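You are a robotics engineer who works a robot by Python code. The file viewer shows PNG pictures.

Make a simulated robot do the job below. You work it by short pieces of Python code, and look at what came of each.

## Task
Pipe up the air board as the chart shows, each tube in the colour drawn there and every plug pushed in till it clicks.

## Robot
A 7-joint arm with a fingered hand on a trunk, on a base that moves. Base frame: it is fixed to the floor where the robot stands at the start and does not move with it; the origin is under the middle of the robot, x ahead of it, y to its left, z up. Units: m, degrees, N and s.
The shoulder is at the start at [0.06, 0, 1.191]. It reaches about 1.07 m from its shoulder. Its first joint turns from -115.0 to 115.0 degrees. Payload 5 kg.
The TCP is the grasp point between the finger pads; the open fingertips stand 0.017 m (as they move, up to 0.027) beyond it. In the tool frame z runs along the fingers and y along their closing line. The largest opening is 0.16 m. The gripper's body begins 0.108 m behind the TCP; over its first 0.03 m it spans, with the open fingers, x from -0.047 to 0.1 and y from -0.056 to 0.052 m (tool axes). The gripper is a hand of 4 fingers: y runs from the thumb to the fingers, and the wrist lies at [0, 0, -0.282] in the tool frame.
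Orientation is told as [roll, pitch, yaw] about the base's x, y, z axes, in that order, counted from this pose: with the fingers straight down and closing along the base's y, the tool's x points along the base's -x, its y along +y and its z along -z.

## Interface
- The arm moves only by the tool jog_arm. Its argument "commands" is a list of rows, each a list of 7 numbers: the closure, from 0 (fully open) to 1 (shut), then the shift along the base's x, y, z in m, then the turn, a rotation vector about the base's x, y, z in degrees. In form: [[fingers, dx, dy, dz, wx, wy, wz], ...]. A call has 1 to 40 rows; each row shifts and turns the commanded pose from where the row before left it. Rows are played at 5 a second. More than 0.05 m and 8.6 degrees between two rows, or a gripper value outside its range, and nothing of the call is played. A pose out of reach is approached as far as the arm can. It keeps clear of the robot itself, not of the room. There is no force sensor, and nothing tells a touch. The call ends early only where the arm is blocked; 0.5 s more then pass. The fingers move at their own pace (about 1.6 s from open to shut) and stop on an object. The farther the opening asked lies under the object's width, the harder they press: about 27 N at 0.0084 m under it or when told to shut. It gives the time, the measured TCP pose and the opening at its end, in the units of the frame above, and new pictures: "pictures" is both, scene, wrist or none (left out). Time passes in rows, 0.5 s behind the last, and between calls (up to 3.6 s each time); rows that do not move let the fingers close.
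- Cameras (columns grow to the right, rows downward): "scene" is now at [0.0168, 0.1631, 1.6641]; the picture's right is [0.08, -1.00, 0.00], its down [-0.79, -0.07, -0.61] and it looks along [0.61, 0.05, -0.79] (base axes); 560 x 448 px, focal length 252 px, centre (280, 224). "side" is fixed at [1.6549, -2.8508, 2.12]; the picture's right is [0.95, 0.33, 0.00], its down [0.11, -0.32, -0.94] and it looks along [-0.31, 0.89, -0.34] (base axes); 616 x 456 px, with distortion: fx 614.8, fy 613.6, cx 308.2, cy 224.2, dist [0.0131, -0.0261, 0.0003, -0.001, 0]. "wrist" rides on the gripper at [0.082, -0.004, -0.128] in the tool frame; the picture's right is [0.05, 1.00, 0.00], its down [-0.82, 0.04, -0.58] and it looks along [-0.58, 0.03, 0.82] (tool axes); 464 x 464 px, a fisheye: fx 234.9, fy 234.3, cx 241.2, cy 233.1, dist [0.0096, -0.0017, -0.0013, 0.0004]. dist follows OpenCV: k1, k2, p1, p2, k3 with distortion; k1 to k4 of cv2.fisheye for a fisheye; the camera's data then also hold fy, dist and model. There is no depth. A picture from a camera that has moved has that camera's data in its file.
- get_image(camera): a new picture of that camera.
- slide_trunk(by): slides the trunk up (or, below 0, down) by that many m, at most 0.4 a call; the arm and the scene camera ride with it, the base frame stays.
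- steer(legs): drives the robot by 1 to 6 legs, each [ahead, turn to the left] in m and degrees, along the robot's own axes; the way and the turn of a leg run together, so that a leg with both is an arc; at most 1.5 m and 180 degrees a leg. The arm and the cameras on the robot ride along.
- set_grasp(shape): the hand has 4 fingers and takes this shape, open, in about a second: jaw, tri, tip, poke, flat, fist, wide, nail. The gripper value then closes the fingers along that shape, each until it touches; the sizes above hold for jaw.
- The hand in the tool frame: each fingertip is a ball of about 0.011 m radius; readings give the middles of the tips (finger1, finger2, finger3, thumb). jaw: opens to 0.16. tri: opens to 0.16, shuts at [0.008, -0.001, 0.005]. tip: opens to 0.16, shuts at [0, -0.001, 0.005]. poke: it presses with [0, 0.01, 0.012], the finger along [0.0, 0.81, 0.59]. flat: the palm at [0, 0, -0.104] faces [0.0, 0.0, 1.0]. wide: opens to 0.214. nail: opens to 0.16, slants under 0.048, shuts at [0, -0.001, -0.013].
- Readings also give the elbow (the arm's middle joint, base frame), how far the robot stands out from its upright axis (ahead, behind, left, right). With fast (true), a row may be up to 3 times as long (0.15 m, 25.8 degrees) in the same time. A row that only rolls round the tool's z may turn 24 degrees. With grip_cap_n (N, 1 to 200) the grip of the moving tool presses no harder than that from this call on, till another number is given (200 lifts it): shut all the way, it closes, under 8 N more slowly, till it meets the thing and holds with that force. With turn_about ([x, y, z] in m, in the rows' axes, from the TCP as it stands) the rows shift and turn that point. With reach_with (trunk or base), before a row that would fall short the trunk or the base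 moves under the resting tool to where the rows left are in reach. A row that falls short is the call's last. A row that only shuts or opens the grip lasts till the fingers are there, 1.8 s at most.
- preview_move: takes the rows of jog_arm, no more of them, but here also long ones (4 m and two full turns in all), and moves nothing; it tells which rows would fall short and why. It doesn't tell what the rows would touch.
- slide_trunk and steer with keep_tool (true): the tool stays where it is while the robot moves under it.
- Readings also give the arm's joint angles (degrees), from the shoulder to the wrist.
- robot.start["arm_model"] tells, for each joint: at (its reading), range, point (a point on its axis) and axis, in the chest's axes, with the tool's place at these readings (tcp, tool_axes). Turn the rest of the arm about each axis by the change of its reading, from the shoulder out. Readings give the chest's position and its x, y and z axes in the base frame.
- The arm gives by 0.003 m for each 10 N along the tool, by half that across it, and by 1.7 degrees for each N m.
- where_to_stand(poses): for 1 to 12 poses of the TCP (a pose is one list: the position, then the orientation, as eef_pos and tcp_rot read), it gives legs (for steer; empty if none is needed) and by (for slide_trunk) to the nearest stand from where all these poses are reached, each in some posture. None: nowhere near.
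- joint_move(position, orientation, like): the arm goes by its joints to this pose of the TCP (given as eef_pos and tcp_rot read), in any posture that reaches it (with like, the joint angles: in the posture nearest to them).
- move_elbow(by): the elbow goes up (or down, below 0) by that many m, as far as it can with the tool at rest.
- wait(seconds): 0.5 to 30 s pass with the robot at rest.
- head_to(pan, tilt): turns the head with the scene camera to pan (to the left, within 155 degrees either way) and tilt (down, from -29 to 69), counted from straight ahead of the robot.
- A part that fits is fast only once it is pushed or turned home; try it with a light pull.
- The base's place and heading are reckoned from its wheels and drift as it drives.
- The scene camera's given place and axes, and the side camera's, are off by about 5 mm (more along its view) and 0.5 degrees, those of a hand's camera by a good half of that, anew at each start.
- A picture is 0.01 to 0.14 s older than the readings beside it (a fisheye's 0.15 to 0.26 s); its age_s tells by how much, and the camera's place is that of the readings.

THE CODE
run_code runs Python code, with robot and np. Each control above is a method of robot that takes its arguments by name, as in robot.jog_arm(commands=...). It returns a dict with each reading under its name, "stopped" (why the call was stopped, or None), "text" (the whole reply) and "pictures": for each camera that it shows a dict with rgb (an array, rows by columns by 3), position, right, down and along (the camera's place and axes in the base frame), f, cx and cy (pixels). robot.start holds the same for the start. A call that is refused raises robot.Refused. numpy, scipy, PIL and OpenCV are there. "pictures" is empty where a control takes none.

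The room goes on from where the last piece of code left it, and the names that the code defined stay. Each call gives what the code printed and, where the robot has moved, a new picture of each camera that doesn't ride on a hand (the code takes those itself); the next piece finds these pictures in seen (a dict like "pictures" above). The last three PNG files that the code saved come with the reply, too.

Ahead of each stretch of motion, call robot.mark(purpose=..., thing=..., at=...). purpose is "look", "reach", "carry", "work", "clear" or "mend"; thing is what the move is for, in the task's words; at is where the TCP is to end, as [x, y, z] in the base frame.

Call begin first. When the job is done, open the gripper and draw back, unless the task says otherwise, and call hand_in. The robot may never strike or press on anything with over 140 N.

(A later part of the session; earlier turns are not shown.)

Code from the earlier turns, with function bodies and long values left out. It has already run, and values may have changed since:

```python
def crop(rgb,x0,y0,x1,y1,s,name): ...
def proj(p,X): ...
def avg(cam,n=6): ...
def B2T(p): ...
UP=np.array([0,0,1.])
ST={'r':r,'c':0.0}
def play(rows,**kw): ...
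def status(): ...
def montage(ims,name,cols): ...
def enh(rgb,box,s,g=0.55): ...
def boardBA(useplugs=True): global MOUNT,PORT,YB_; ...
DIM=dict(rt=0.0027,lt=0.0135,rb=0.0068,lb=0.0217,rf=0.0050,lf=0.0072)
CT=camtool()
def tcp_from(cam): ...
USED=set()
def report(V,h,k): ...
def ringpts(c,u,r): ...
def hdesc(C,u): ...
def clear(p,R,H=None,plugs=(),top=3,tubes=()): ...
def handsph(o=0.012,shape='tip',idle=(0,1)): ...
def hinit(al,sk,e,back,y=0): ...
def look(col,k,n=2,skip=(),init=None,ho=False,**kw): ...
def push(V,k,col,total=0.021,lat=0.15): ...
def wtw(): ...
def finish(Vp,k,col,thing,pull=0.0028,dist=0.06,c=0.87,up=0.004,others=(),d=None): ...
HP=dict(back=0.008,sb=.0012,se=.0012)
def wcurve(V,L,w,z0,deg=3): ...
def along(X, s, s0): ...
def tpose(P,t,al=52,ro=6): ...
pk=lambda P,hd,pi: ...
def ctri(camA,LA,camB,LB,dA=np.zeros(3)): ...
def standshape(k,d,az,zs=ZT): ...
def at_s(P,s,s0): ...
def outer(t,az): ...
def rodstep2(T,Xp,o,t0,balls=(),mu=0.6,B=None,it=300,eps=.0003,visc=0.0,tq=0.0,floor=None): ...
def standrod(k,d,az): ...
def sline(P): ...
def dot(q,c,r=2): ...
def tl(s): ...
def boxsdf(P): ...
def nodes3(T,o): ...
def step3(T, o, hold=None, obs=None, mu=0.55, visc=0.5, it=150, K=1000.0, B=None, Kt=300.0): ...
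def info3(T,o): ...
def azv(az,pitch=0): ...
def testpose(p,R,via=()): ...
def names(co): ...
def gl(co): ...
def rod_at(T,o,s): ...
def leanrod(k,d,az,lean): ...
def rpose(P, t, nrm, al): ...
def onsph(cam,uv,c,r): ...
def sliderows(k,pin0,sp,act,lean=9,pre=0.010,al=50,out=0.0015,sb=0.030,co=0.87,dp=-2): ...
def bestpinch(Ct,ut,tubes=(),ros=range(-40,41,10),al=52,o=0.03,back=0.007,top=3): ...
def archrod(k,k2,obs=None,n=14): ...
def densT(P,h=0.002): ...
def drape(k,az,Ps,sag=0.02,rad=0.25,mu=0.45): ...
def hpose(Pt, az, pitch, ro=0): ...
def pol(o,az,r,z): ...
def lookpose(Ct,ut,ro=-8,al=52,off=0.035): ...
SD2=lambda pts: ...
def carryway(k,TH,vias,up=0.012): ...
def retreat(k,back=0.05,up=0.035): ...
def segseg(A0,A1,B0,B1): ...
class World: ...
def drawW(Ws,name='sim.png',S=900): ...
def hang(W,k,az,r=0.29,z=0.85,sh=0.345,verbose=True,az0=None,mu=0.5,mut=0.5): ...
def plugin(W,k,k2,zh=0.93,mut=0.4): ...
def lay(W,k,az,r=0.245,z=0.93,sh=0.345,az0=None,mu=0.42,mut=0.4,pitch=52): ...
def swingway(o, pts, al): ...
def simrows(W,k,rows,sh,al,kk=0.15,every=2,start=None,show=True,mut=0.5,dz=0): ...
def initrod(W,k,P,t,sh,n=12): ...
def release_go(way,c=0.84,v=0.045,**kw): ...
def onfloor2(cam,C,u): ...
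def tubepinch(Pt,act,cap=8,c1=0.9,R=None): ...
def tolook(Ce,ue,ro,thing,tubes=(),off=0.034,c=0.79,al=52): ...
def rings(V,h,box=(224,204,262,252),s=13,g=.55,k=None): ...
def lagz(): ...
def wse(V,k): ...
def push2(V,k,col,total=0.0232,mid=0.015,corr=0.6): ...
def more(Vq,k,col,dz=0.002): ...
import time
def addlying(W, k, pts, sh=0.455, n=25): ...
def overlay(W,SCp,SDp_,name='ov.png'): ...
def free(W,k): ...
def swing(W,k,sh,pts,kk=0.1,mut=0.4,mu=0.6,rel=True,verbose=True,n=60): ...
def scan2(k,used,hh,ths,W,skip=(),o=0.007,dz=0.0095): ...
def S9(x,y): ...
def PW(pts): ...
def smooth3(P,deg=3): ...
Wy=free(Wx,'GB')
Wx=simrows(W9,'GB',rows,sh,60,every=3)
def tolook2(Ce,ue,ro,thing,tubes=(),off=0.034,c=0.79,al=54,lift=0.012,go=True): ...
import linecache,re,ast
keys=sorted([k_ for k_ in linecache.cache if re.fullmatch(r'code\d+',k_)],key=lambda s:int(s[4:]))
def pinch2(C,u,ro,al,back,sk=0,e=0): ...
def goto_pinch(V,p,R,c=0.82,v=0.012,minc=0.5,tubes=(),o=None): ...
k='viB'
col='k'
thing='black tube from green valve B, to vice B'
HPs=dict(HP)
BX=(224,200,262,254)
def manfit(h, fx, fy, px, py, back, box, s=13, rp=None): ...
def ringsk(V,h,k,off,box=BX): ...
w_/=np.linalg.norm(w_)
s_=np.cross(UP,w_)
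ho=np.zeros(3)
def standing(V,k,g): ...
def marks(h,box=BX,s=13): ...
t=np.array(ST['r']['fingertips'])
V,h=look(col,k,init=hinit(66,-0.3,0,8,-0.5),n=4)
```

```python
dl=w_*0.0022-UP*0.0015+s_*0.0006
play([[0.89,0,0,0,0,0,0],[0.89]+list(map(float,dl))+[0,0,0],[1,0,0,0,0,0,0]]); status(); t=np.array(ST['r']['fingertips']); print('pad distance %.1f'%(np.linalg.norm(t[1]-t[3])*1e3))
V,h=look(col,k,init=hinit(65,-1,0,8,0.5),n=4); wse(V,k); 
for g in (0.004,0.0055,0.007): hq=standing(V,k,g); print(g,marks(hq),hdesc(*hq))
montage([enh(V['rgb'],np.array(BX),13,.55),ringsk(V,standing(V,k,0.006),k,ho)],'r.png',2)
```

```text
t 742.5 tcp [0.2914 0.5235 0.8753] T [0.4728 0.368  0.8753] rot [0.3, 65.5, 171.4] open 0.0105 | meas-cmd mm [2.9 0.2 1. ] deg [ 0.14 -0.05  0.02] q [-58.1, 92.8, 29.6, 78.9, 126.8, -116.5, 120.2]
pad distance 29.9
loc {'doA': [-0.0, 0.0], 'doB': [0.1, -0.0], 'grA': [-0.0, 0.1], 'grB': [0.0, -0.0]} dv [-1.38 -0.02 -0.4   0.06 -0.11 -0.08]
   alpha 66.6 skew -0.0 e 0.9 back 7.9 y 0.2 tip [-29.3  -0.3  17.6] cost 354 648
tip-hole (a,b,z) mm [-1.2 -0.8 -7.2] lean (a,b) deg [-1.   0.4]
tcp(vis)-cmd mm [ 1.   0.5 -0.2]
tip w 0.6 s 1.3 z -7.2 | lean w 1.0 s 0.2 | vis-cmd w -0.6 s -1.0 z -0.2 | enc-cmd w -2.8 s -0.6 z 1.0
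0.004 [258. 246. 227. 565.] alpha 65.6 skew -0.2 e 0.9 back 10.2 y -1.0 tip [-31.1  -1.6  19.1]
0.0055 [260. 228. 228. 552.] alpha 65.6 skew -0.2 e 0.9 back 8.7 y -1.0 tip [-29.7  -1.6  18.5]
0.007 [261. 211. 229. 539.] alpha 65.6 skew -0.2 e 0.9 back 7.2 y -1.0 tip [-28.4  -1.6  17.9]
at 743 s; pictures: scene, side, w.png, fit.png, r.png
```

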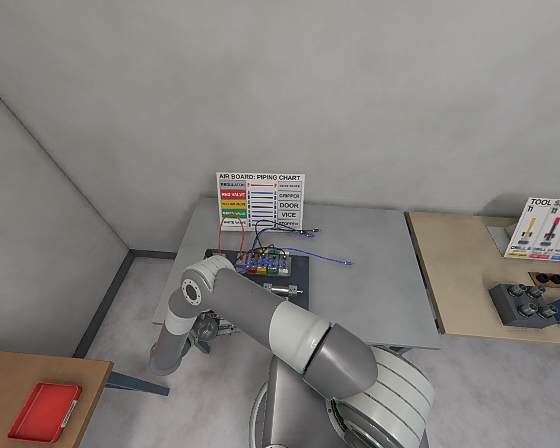

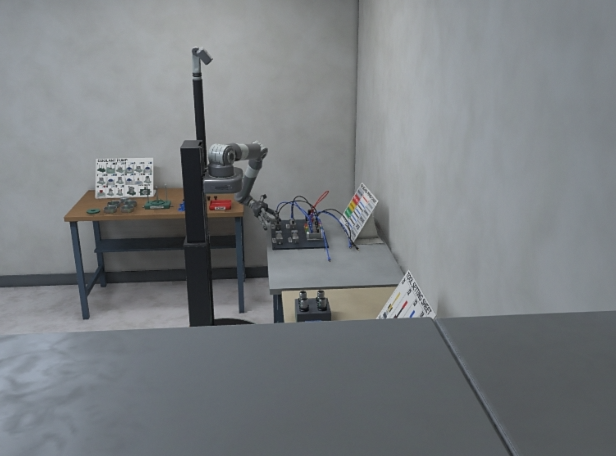

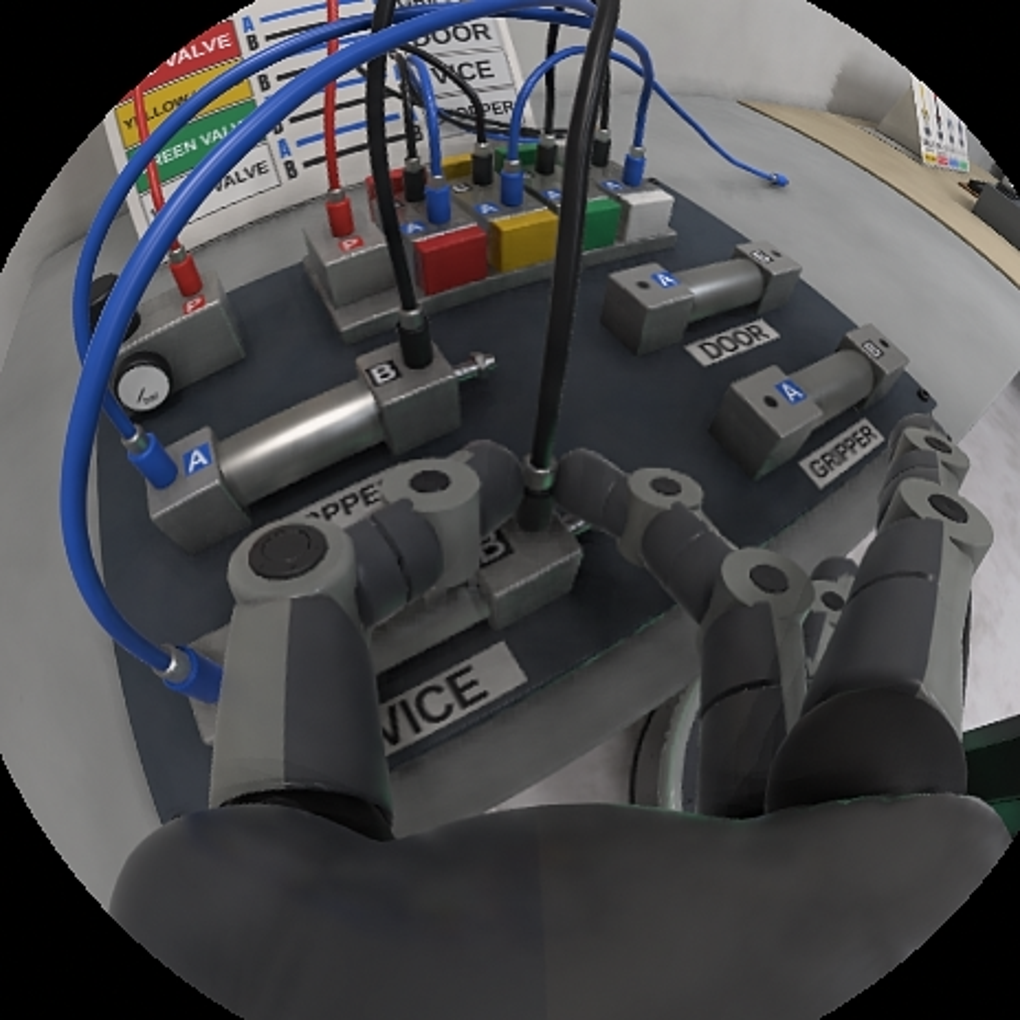

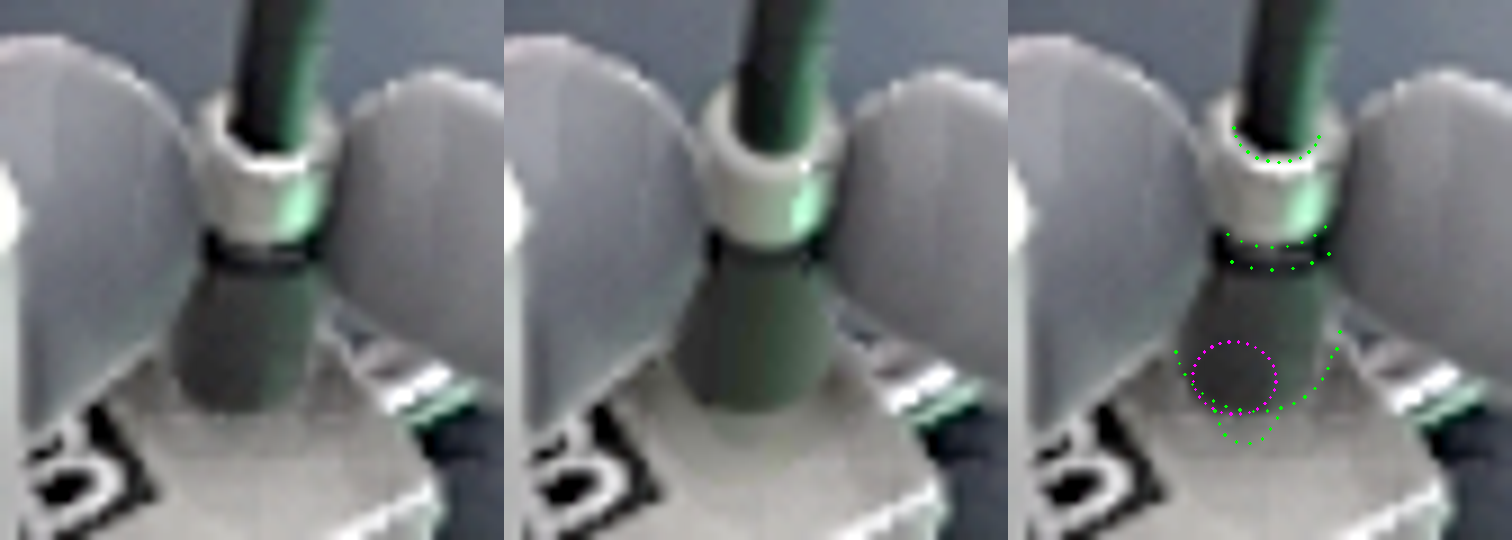

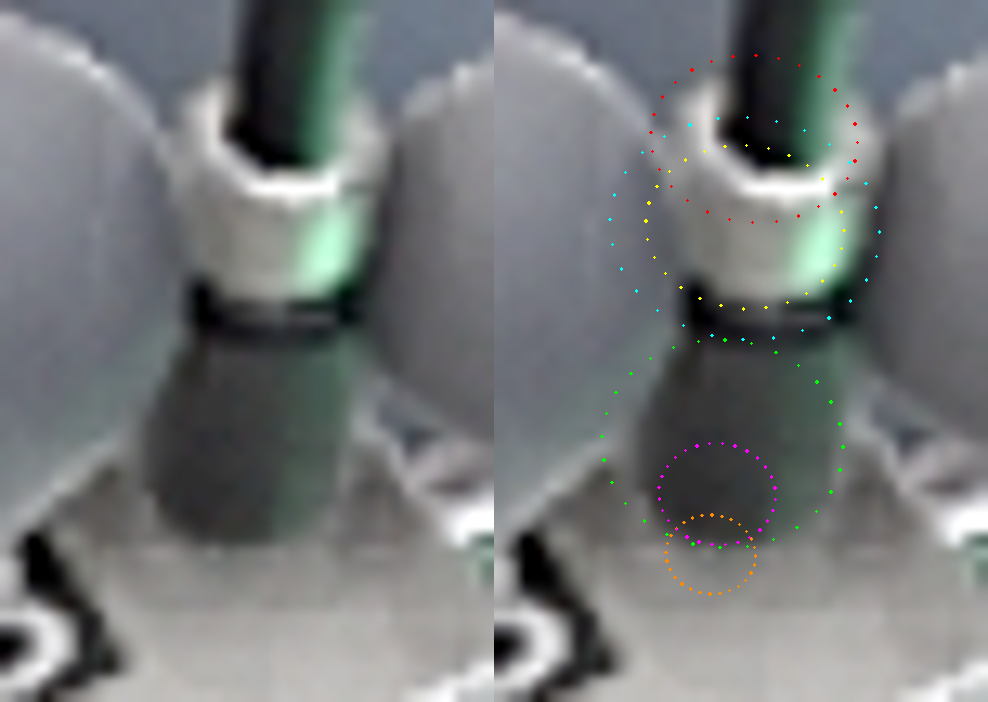

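```python
ST['l0']=0.0008; V['tip'],_=report(V,h,k); ST['zc']=ST['cmd'][0][2]+0.0072; ST['lag0']=(tcp_from(V['cam'])[0]-ST['cmd'][0])[2]
Vp,h=push(V,k,col,total=0.0215); print('enc lag %.1f'%lagz(),wtw(),clear(*tcp_from(Vp['cam']),handsph(0.007),plugs=USED,top=2)); wse(Vp,k)
hq=standing(Vp,k,0); print(marks(hq),hdesc(*hq)); montage([enh(Vp['rgb'],np.array(BX),13,.55),ringsk(Vp,hq,k,ho)],'r.png',2)
```

```text
tip-hole (a,b,z) mm [-1.2 -0.8 -7.2] lean (a,b) deg [-1.   0.4]
t 743.8 tcp [0.2892 0.5252 0.8681] T [0.4714 0.3704 0.8681] rot [0.0, 66.0, 171.5] open 0.0104 | meas-cmd mm [0.7 1.9 8.1] deg [ 0.19 -0.56  0.39] q [-58.2, 94.7, 30.0, 76.8, 126.2, -117.5, 120.2]
loc {'doA': [-0.0, 0.1], 'doB': [0.1, -0.0], 'grA': [0.0, 0.1], 'grB': [-0.0, -0.1]} dv [-1.18 -0.2  -0.55  0.05 -0.1   0.05]
   alpha 66.7 skew 0.4 e 1.2 back 7.8 y 0.2 tip [-29.1  -0.1  17.8] cost 392 752
tip-hole (a,b,z) mm [ -0.9  -0.9 -13.8] lean (a,b) deg [-0.8  0. ]
tcp(vis)-cmd mm [0.9 0.7 7.4]
PUSH depth -13.8 lag 7.6
enc lag 7.3 [-0.28  0.53  0.39] [(4.7, 'viBh', 'th0'), (8.7, 'vibar', 'th0')]
tip w 0.3 s 1.2 z -13.8 | lean w 0.6 s 0.4 | vis-cmd w -0.4 s -1.1 z 7.4 | enc-cmd w -0.4 s -2.0 z 8.1
[263. 209. 233. 541.] alpha 66.1 skew 0.0 e 1.1 back 7.6 y -0.8 tip [-28.7  -1.3  18. ]
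at 744 s; pictures: scene, side, w.png, fit.png, r.png
```

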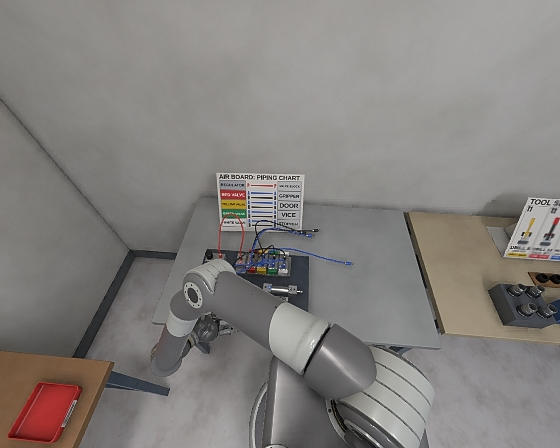

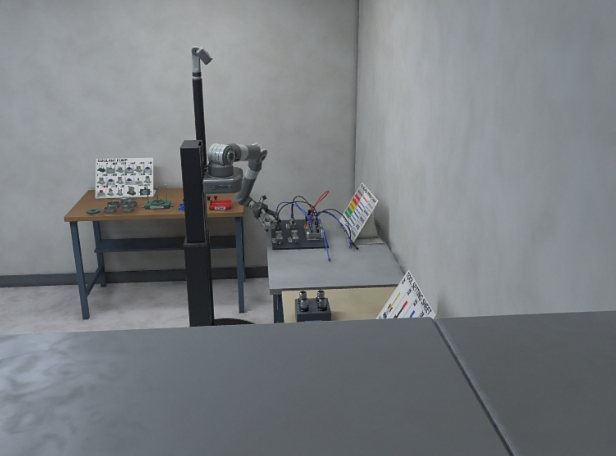

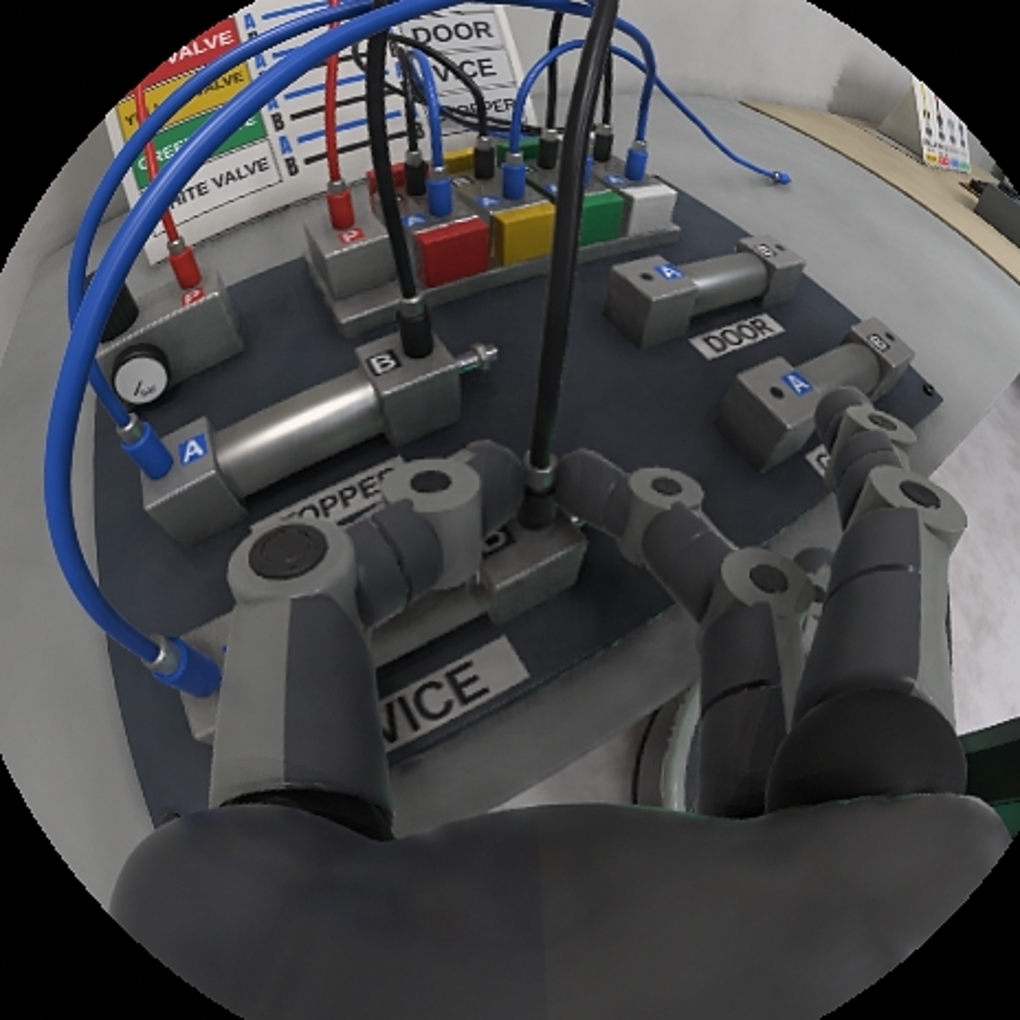

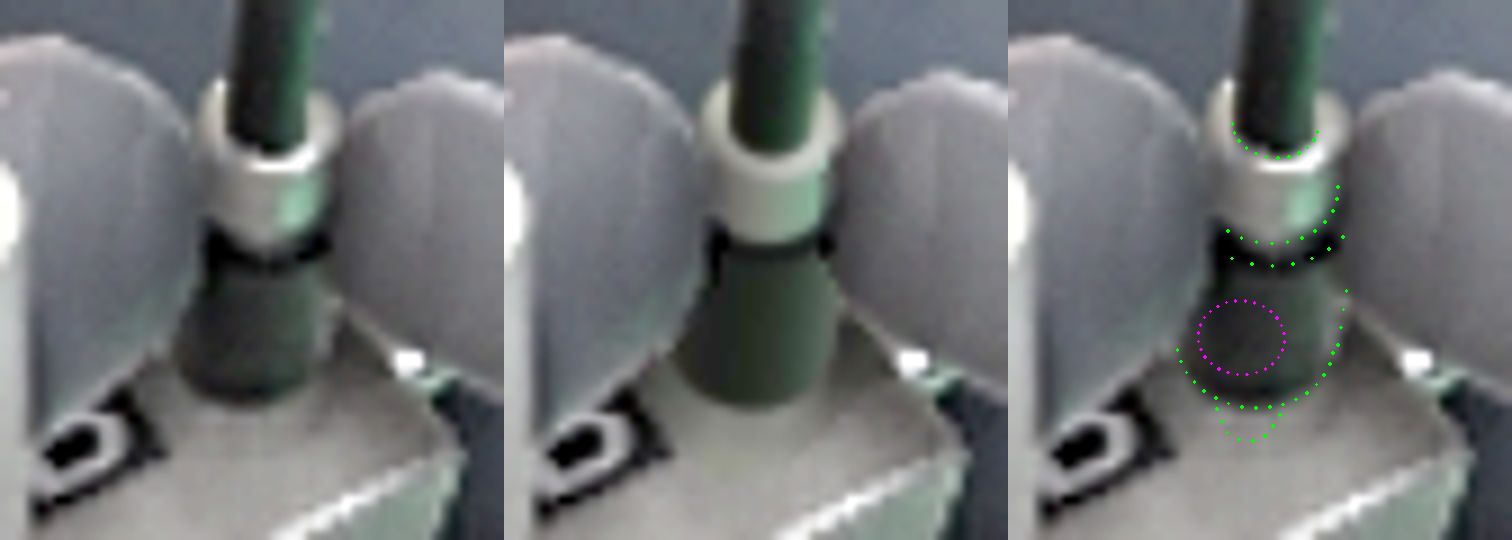

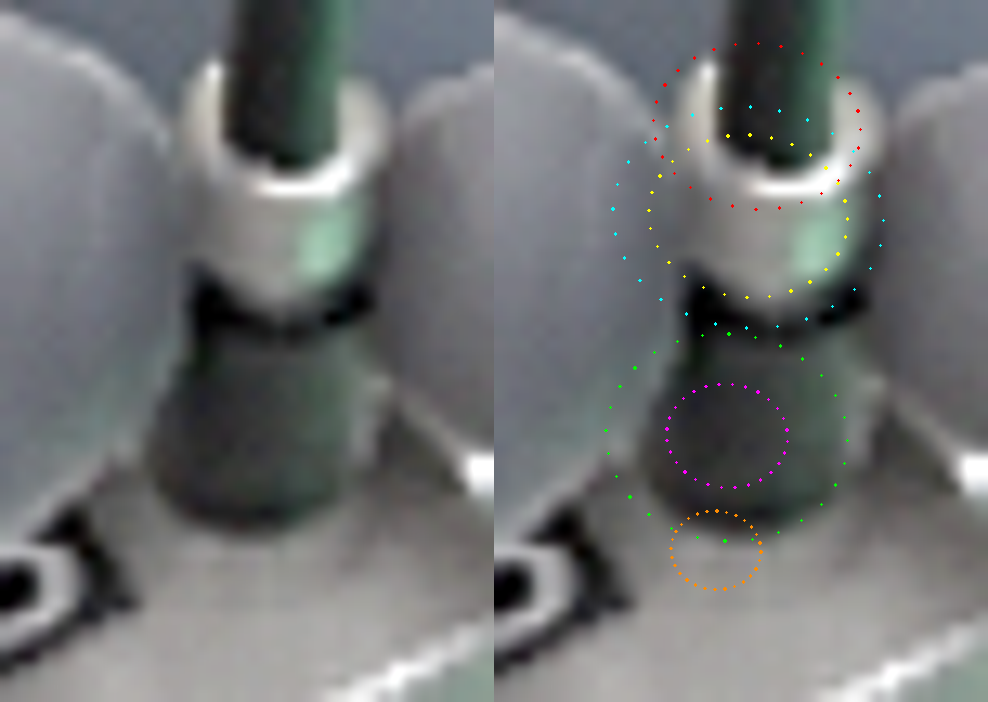

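```python
d=retreat(k); ST['l0']=0.0005
W_=finish(Vp,k,col,thing,others=[('stB','k'),('stA','b')],d=d)
```

```text
retreat (2.5, 'plug viB', 'th0')
PULL rise enc 2.0 vis 1.2 lag -0.8
((7.8, 'plug viB', 'th0'), 0) every row is in reach
t 748.2 tcp [0.2452 0.5296 0.9264] T [0.4326 0.3917 0.9264] rot [0.3, 65.6, 171.4] open 0.0206 | meas-cmd mm [ 1.9 -0.6  0.7] deg [ 0.13 -0.15  0.02] q [-62.0, 86.7, 31.1, 82.5, 135.1, -120.3, 122.5]
loc {'doA': [-0.0, 0.1], 'grA': [-0.0, 0.1], 'grB': [0.1, -0.1]} dv [-1.27 -0.06 -0.67  0.14 -0.08  0.01]
viB gap -0.3 lean [ 1.3 -3. ] cost 358
stB gap -1.0 lean [1.  1.2] cost 381
stA gap 0.1 lean [-0.8 -1.3] cost 672
at 748 s; pictures: scene, side, w.png, seat.png
```

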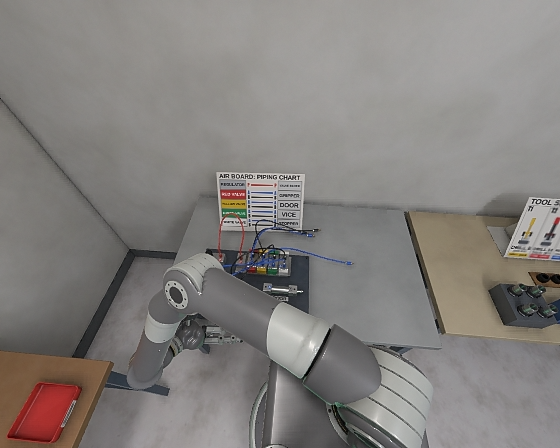

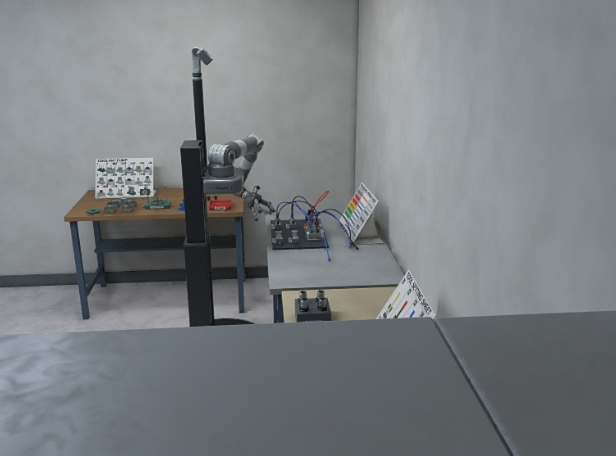

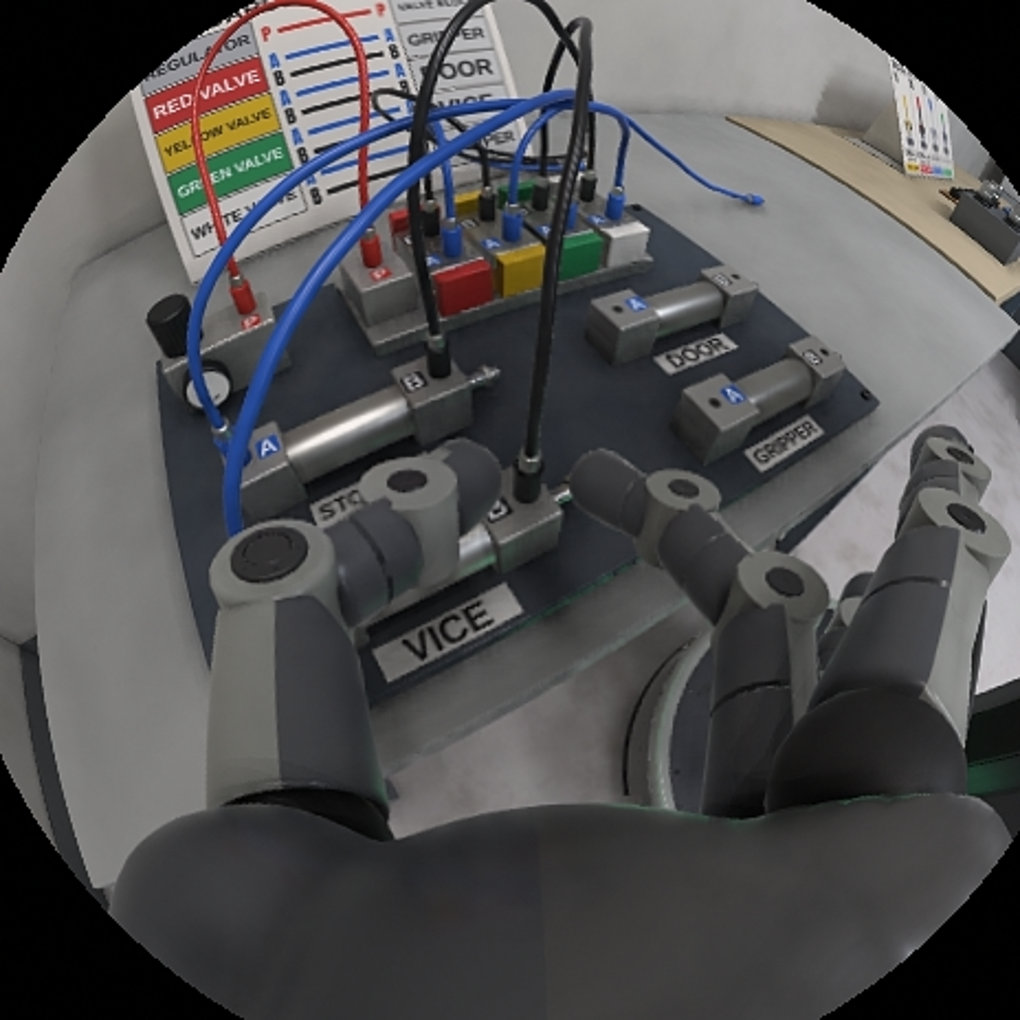

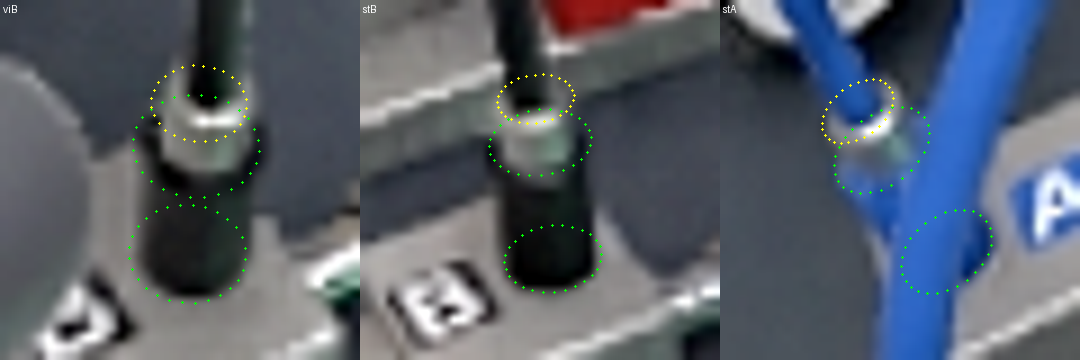

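```python
SC=avg('scene',8); SDn=avg('side',8)
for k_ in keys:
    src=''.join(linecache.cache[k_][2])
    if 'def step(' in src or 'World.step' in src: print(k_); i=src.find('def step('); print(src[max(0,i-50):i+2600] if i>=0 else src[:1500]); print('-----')
crop(SDn['rgb'],255,180,375,275,10,'sd.png'); crop(SC['rgb'],225,205,365,325,8,'sc.png')
```

```text
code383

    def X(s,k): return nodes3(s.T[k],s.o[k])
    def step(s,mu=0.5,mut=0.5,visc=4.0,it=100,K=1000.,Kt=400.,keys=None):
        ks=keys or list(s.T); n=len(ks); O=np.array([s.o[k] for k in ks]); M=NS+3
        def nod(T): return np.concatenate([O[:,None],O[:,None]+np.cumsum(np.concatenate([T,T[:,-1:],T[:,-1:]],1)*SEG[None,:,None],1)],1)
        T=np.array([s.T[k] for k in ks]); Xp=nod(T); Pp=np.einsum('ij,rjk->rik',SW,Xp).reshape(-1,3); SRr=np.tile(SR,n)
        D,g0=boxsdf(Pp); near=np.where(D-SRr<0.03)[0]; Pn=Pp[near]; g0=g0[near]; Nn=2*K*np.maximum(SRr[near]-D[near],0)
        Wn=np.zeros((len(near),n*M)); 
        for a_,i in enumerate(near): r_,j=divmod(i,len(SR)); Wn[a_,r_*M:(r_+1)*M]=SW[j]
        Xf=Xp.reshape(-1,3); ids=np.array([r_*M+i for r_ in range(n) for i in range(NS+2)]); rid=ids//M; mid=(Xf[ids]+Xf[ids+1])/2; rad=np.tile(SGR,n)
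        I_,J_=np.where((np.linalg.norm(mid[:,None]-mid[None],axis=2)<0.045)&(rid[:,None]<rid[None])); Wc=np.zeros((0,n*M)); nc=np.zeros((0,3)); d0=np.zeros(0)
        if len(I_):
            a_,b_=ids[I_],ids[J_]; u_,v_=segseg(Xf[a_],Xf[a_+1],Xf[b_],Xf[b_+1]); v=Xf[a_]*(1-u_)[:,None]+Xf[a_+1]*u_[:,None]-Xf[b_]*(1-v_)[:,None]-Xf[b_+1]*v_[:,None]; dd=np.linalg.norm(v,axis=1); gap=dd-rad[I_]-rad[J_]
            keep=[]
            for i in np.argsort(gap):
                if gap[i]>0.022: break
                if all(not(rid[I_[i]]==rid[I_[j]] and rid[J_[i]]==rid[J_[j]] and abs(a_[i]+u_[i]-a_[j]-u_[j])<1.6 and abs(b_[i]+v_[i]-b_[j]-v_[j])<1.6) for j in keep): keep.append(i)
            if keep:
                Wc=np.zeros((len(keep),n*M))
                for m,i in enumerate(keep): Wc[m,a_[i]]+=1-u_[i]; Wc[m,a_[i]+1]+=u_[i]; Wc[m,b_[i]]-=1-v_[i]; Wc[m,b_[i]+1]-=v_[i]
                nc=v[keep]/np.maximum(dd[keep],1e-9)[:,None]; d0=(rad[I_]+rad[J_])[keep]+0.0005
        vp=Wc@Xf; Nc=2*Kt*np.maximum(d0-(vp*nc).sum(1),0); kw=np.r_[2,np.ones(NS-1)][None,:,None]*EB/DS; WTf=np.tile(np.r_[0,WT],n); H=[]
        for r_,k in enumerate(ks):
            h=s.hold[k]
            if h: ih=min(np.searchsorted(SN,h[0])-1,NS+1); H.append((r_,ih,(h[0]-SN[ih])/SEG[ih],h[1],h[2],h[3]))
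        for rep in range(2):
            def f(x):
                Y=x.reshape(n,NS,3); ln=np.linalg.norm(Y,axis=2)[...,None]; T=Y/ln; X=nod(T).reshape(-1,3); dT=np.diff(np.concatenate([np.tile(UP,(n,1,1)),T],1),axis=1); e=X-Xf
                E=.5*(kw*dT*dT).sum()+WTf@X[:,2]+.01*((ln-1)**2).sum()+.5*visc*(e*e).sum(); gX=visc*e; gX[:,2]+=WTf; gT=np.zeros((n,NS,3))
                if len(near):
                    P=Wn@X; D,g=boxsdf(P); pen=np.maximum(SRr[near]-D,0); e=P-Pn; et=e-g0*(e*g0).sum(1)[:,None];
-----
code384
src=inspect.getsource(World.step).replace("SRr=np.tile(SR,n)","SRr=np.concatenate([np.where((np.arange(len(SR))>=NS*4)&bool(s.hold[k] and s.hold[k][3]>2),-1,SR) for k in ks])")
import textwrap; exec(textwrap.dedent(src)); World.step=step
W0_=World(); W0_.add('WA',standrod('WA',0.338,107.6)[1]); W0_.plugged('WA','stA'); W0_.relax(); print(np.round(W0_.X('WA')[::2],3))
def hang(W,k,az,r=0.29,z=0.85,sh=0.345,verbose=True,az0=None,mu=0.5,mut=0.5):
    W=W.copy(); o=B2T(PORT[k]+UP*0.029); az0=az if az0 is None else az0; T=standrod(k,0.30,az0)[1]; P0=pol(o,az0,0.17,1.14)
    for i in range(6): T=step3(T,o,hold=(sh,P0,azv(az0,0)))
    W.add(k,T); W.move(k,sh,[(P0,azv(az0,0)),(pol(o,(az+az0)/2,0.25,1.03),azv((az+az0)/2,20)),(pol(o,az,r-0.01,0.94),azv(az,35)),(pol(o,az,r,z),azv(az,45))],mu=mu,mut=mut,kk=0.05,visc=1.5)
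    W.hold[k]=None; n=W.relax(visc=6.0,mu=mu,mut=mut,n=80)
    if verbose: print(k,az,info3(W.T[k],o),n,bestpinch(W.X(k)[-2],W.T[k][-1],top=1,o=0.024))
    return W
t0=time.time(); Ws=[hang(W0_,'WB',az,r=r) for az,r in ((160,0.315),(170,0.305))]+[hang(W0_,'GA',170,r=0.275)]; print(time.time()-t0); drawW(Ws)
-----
at 748 s; pictures: sd.png, sc.png
```

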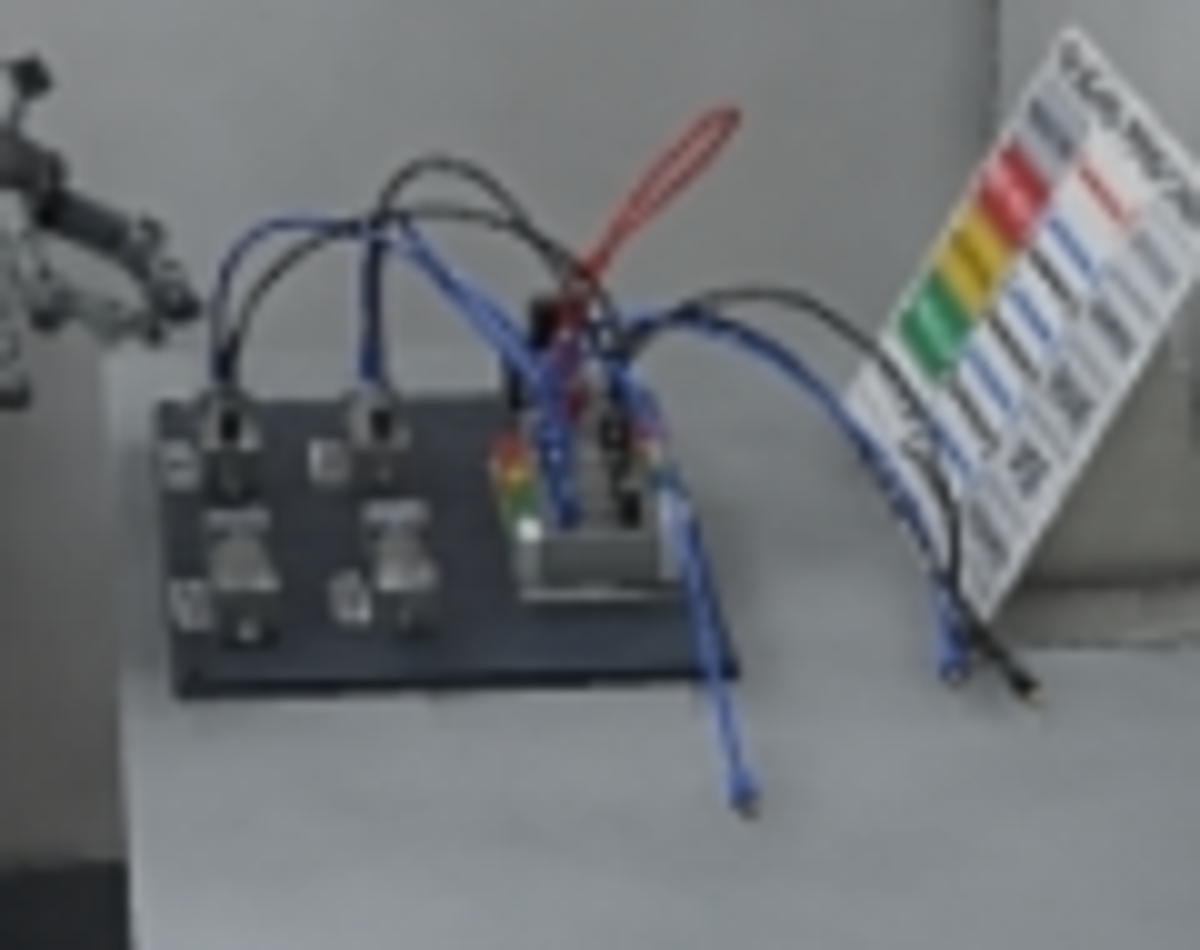

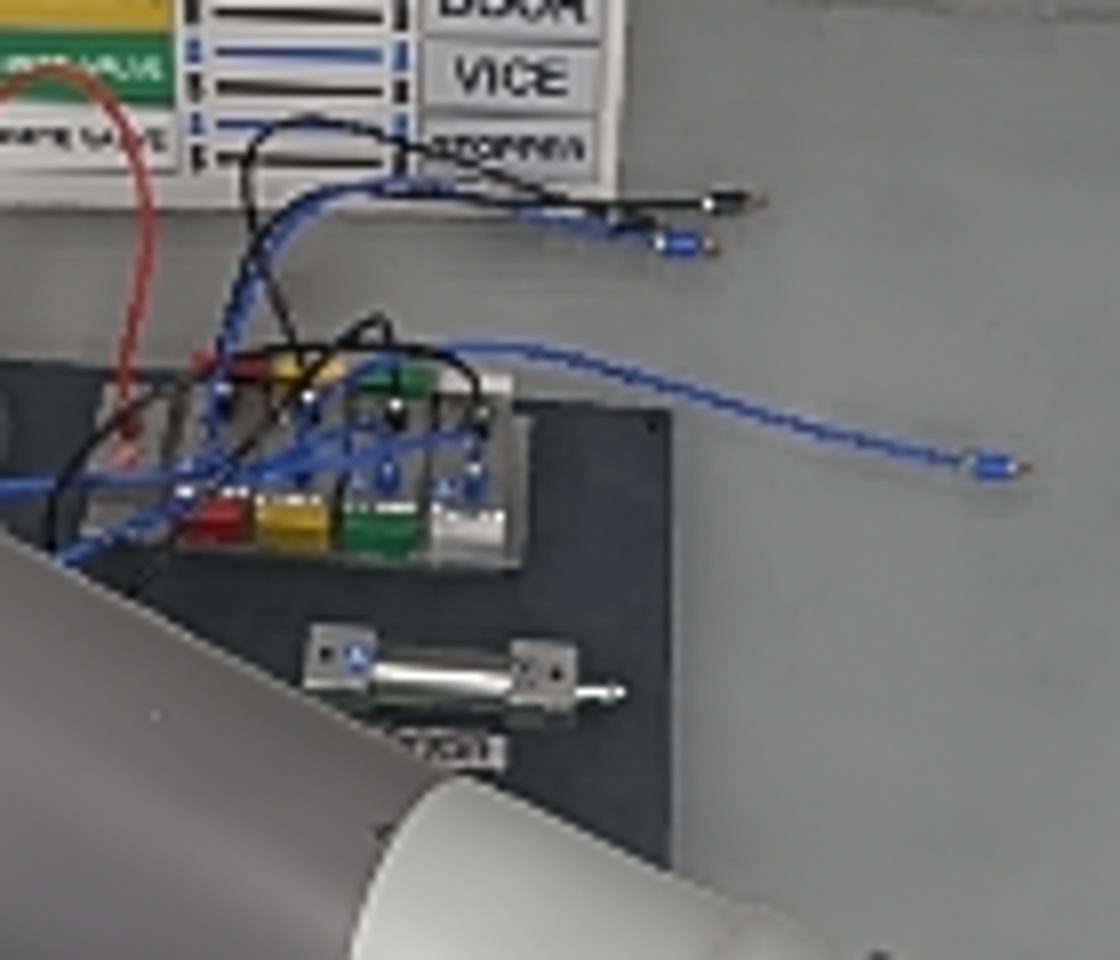

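```python
import textwrap
src=''.join(linecache.cache['code383'][2]); _t=ast.parse(src); cls=[n_ for n_ in _t.body if isinstance(n_,ast.ClassDef)][0]; fn=[n_ for n_ in cls.body if getattr(n_,'name','')=='step'][0]
ssrc=textwrap.dedent('    '+ast.get_source_segment(src,fn)).replace("SRr=np.tile(SR,n)","SRr=np.concatenate([np.where((np.arange(len(SR))>=NS*4)&bool(s.hold[k] and s.hold[k][3]>2),-1,SR) for k in ks])")
ssrc=ssrc.replace("kw=np.r_[2,np.ones(NS-1)][None,:,None]*EB/DS; WTf=np.tile(np.r_[0,WT],n);","fac=np.array([SF[0] if (s.hold[k] and s.hold[k][3]>2) else 1. for k in ks]); kw=fac[:,None,None]*np.r_[2,np.ones(NS-1)][None,:,None]*EB/DS; WTf=np.outer(fac,np.r_[0,WT]).ravel();")
assert 'SF[0]' in ssrc; SF=[1.0]; _g={}; exec(ssrc,globals(),_g); World.step=_g['step']
ALLK=['WA','WB','GA','GB','YA']
def sub(W,ks):
    W=W.copy()
    for k_ in list(W.T):
        if k_ not in ks: W.T.pop(k_); W.o.pop(k_); W.hold.pop(k_)
    return W
Wc0=sub(Wx,ALLK); t0=time.time()
for sf,mut in ((1,0.1),(1.7,0.3),(2.5,0.3)):
    SF[0]=sf; Wq=Wc0.copy(); Wq.relax(n=6,visc=2.0,mu=0.4,mut=mut); Wq.hold['GB']=None; n_=Wq.relax(visc=3.0,mu=0.4,mut=mut,n=80,it=80,tol=1.2e-4); print(sf,mut,n_,info3(Wq.T['GB'],Wq.o['GB']),'WB top',np.round(Wq.X('WB')[Wq.X('WB')[:,2].argmax()],3),time.time()-t0)
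```

```text
1 0.1 79 plug [0.364 0.215 0.76 ] span 0.362 pitch 47 az 169 top [0.651 0.186 0.963] WB top [0.589 0.297 1.042] 20.118422746658325
1.7 0.3 79 plug [0.378 0.21  0.779] span 0.349 pitch 42 az 164 top [0.667 0.177 0.971] WB top [0.614 0.277 1.044] 34.35439085960388
2.5 0.3 79 plug [0.386 0.205 0.788] span 0.343 pitch 37 az 160 top [0.656 0.16  0.971] WB top [0.624 0.276 1.044] 49.7391083240509
at 748 s; pictures: none, as the robot has not moved
```

```python
SF[0]=1.9; t0=time.time()
Wq=sub(Wy,ALLK); Wq=plugin(Wq,'GB','viB')
P0,t0_=rod_at(Wq.T['YA'],Wq.o['YA'],0.455); Wq.move('YA',0.455,[(P0,t0_),(np.array([0.78,-0.09,0.83]),azv(-75,15)),(np.array([0.748,-0.11,0.812]),azv(-85,12))],kk=0.5,visc=1.0,mut=0.2); Wq.hold['YA']=None; Wq.relax(n=20,visc=3.0,mu=0.5,mut=0.2); WN=Wq
print(info3(WN.T['YA'],WN.o['YA']),time.time()-t0); overlay(WN,SC,SDn)
```

```text
plug [ 0.75  -0.128  0.809] span 0.426 pitch 14 az -86 top [0.7   0.193 0.952] 10.233083009719849
at 748 s; pictures: ov.png
```

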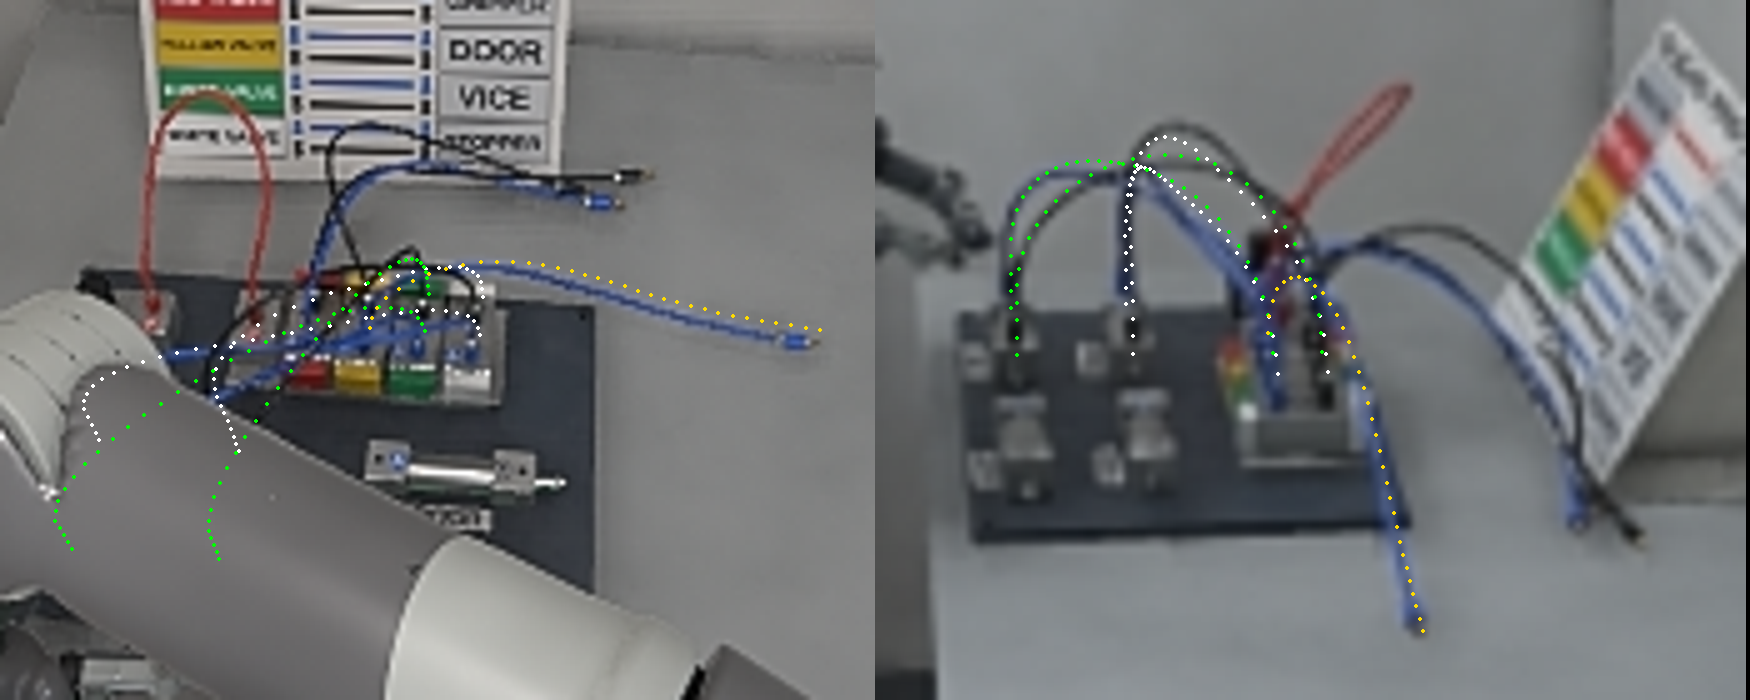

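```python
def bp(W,k,al=56,o=0.02,top=1,back=0.008): return bestpinch(W.X(k)[-2],W.T[k][-1],top=top,o=o,al=al,ros=range(-30,31,5),tubes=W.tubes(skip=(k,)),back=back)
t0=time.time(); LY={}
for azf,rf in ((-125,0.30),(-140,0.28),(-155,0.26)):
    Wq=swing(WN,'YA',0.37,[(-82,0.32,0.90,20),(-105,0.28,0.97,25),((azf-105)/2,rf,0.97,30),(azf,rf,0.90,40,azf-12),(azf,rf,0.865,42,azf-12)],mut=0.3,mu=0.45,verbose=False,n=50); LY[azf]=Wq
    print(azf,info3(Wq.T['YA'],Wq.o['YA']),bp(Wq,'YA'),round(time.time()-t0))
drawW(list(LY.values()))
```

```text
-125 plug [ 0.493 -0.009  0.814] span 0.346 pitch 32 az -153 top [0.677 0.164 0.984] [((2.3, 'table', 'thn'), 0, 0.432)] 11
-140 plug [0.407 0.069 0.811] span 0.348 pitch 37 az -165 top [0.632 0.177 0.99 ] [((-0.5, 'table', 'thn'), 0, 0.365)] 20
-155 plug [0.387 0.147 0.784] span 0.323 pitch 49 az -177 top [0.61  0.194 0.991] [((-5.0, 'table', 'th0'), 10, 0.397)] 27
at 748 s; pictures: sim.png
```

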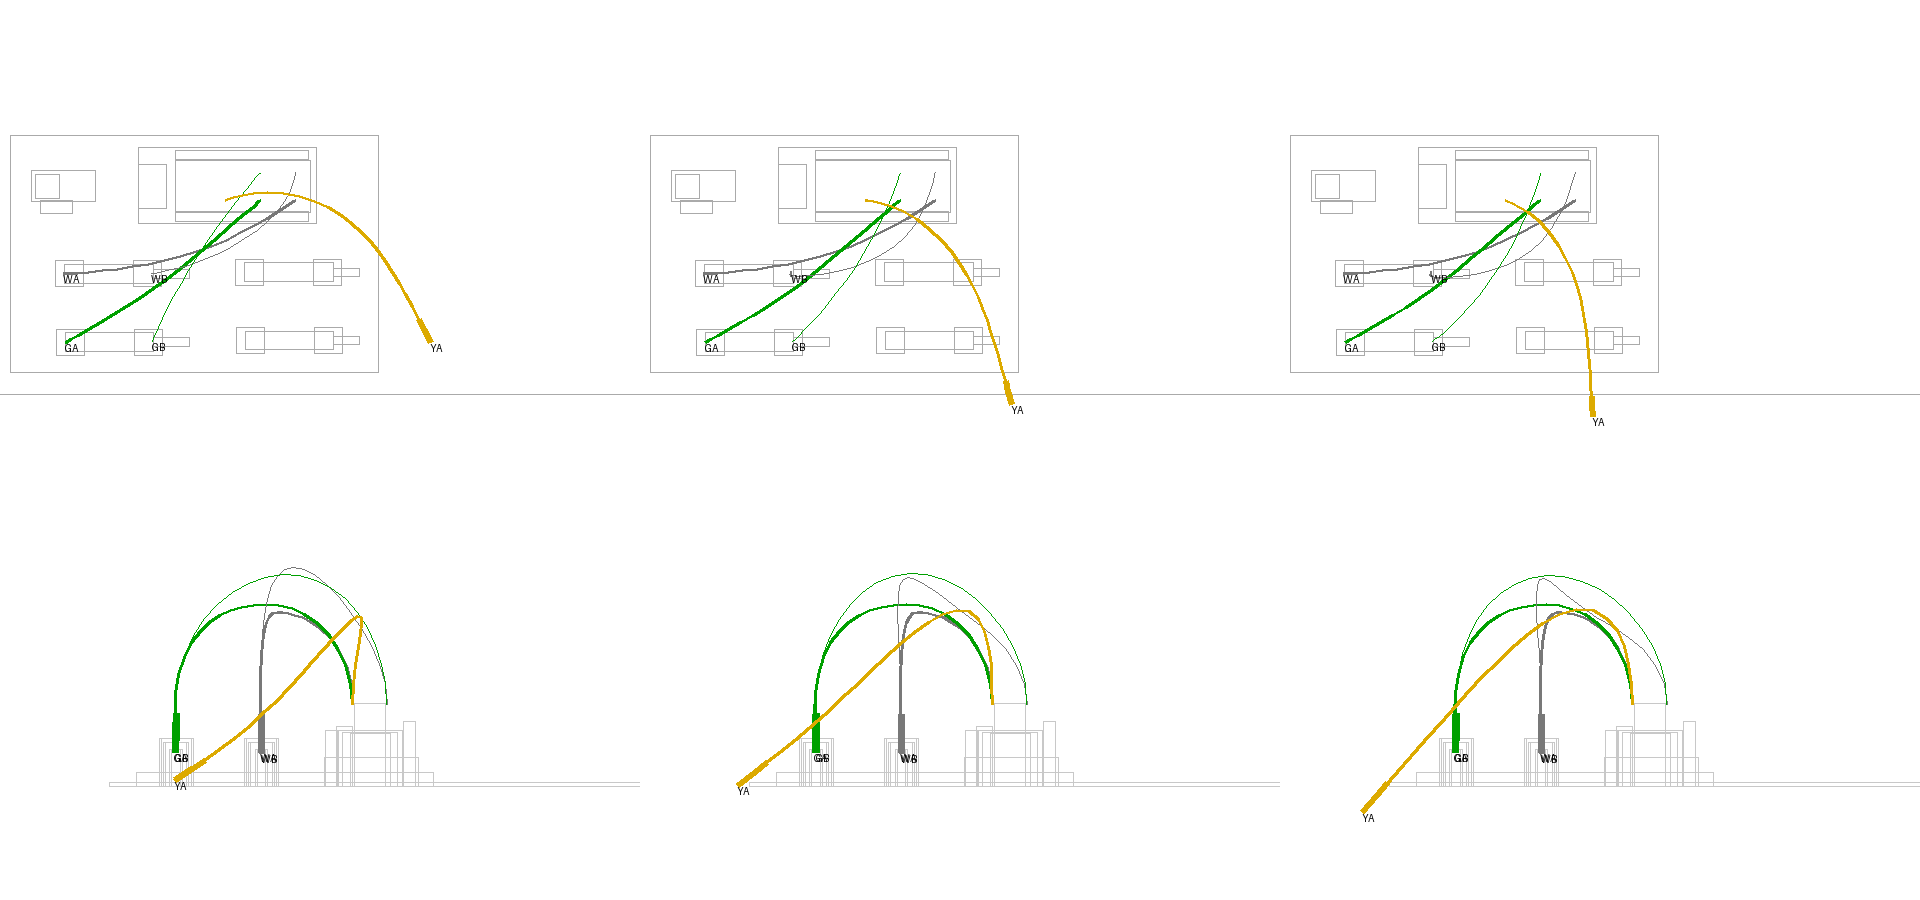

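```python
t0=time.time(); LY={}
for azf,rf,zf,pf,mu_ in ((-122,0.275,0.895,52,0.35),(-122,0.275,0.895,52,0.5),(-128,0.265,0.895,54,0.35)):
    Wq=swing(WN,'YA',0.37,[(-82,0.32,0.90,20),(-105,0.28,0.97,30),(azf,rf,0.96,45,azf-15),(azf,rf,zf,pf,azf-20)],mut=0.3,mu=mu_,verbose=False,rel=False); a_=info3(Wq.T['YA'],Wq.o['YA'])
    Wq.hold['YA']=None; Wq.relax(visc=4.0,mu=mu_,mut=0.3,n=60,it=80,tol=1.5e-4); LY[(azf,mu_)]=Wq
    print(azf,mu_,a_,'->',info3(Wq.T['YA'],Wq.o['YA']),bp(Wq,'YA'),round(time.time()-t0))
def plugin2(W,k,k2,vias,mut=0.3,kk=1.0):
    W=W.copy(); o=W.o[k]; e=B2T(PORT[k2]); way=[rod_at(W.T[k],o,0.467)]+[(np.array(v[:3],float),azv(v[3],v[4])) for v in vias]+[(e+UP*0.055,-UP),(e+UP*0.02,-UP)]
    W.move(k,0.467,way,kk=kk,mut=mut,visc=1.2,h=0.016,it=80); W.plugged(k,k2); W.relax(mut=mut,visc=3.0,n=25,it=80); return W
WY1=plugin2(LY[(-122,0.35)],'YA','doA',[(0.52,0.02,0.92,-150,50),(0.545,0.14,0.95,-170,70),(0.568,0.225,0.925,170,85)]); print(time.time()-t0); drawW([LY[(-122,0.35)],WY1])
```

```text
-122 0.35 plug [ 0.474 -0.012  0.819] span 0.358 pitch 47 az -139 top [0.642 0.174 0.992] -> plug [ 0.492 -0.011  0.813] span 0.348 pitch 29 az -155 top [0.679 0.186 0.981] [((0.5, 'table', 'thn'), 0, 0.445)] 15
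-122 0.5 plug [ 0.474 -0.012  0.819] span 0.357 pitch 47 az -139 top [0.642 0.174 0.992] -> plug [ 0.49  -0.01   0.813] span 0.349 pitch 29 az -154 top [0.678 0.186 0.981] [((0.6, 'table', 'thn'), 0, 0.443)] 27
-128 0.35 plug [0.452 0.019 0.819] span 0.347 pitch 46 az -145 top [0.637 0.181 0.997] -> plug [0.47  0.017 0.814] span 0.338 pitch 33 az -160 top [0.664 0.17  0.989] [((3.0, 'table', 'thn'), 0, 0.412)] 40
49.03603506088257
at 748 s; pictures: sim.png
```

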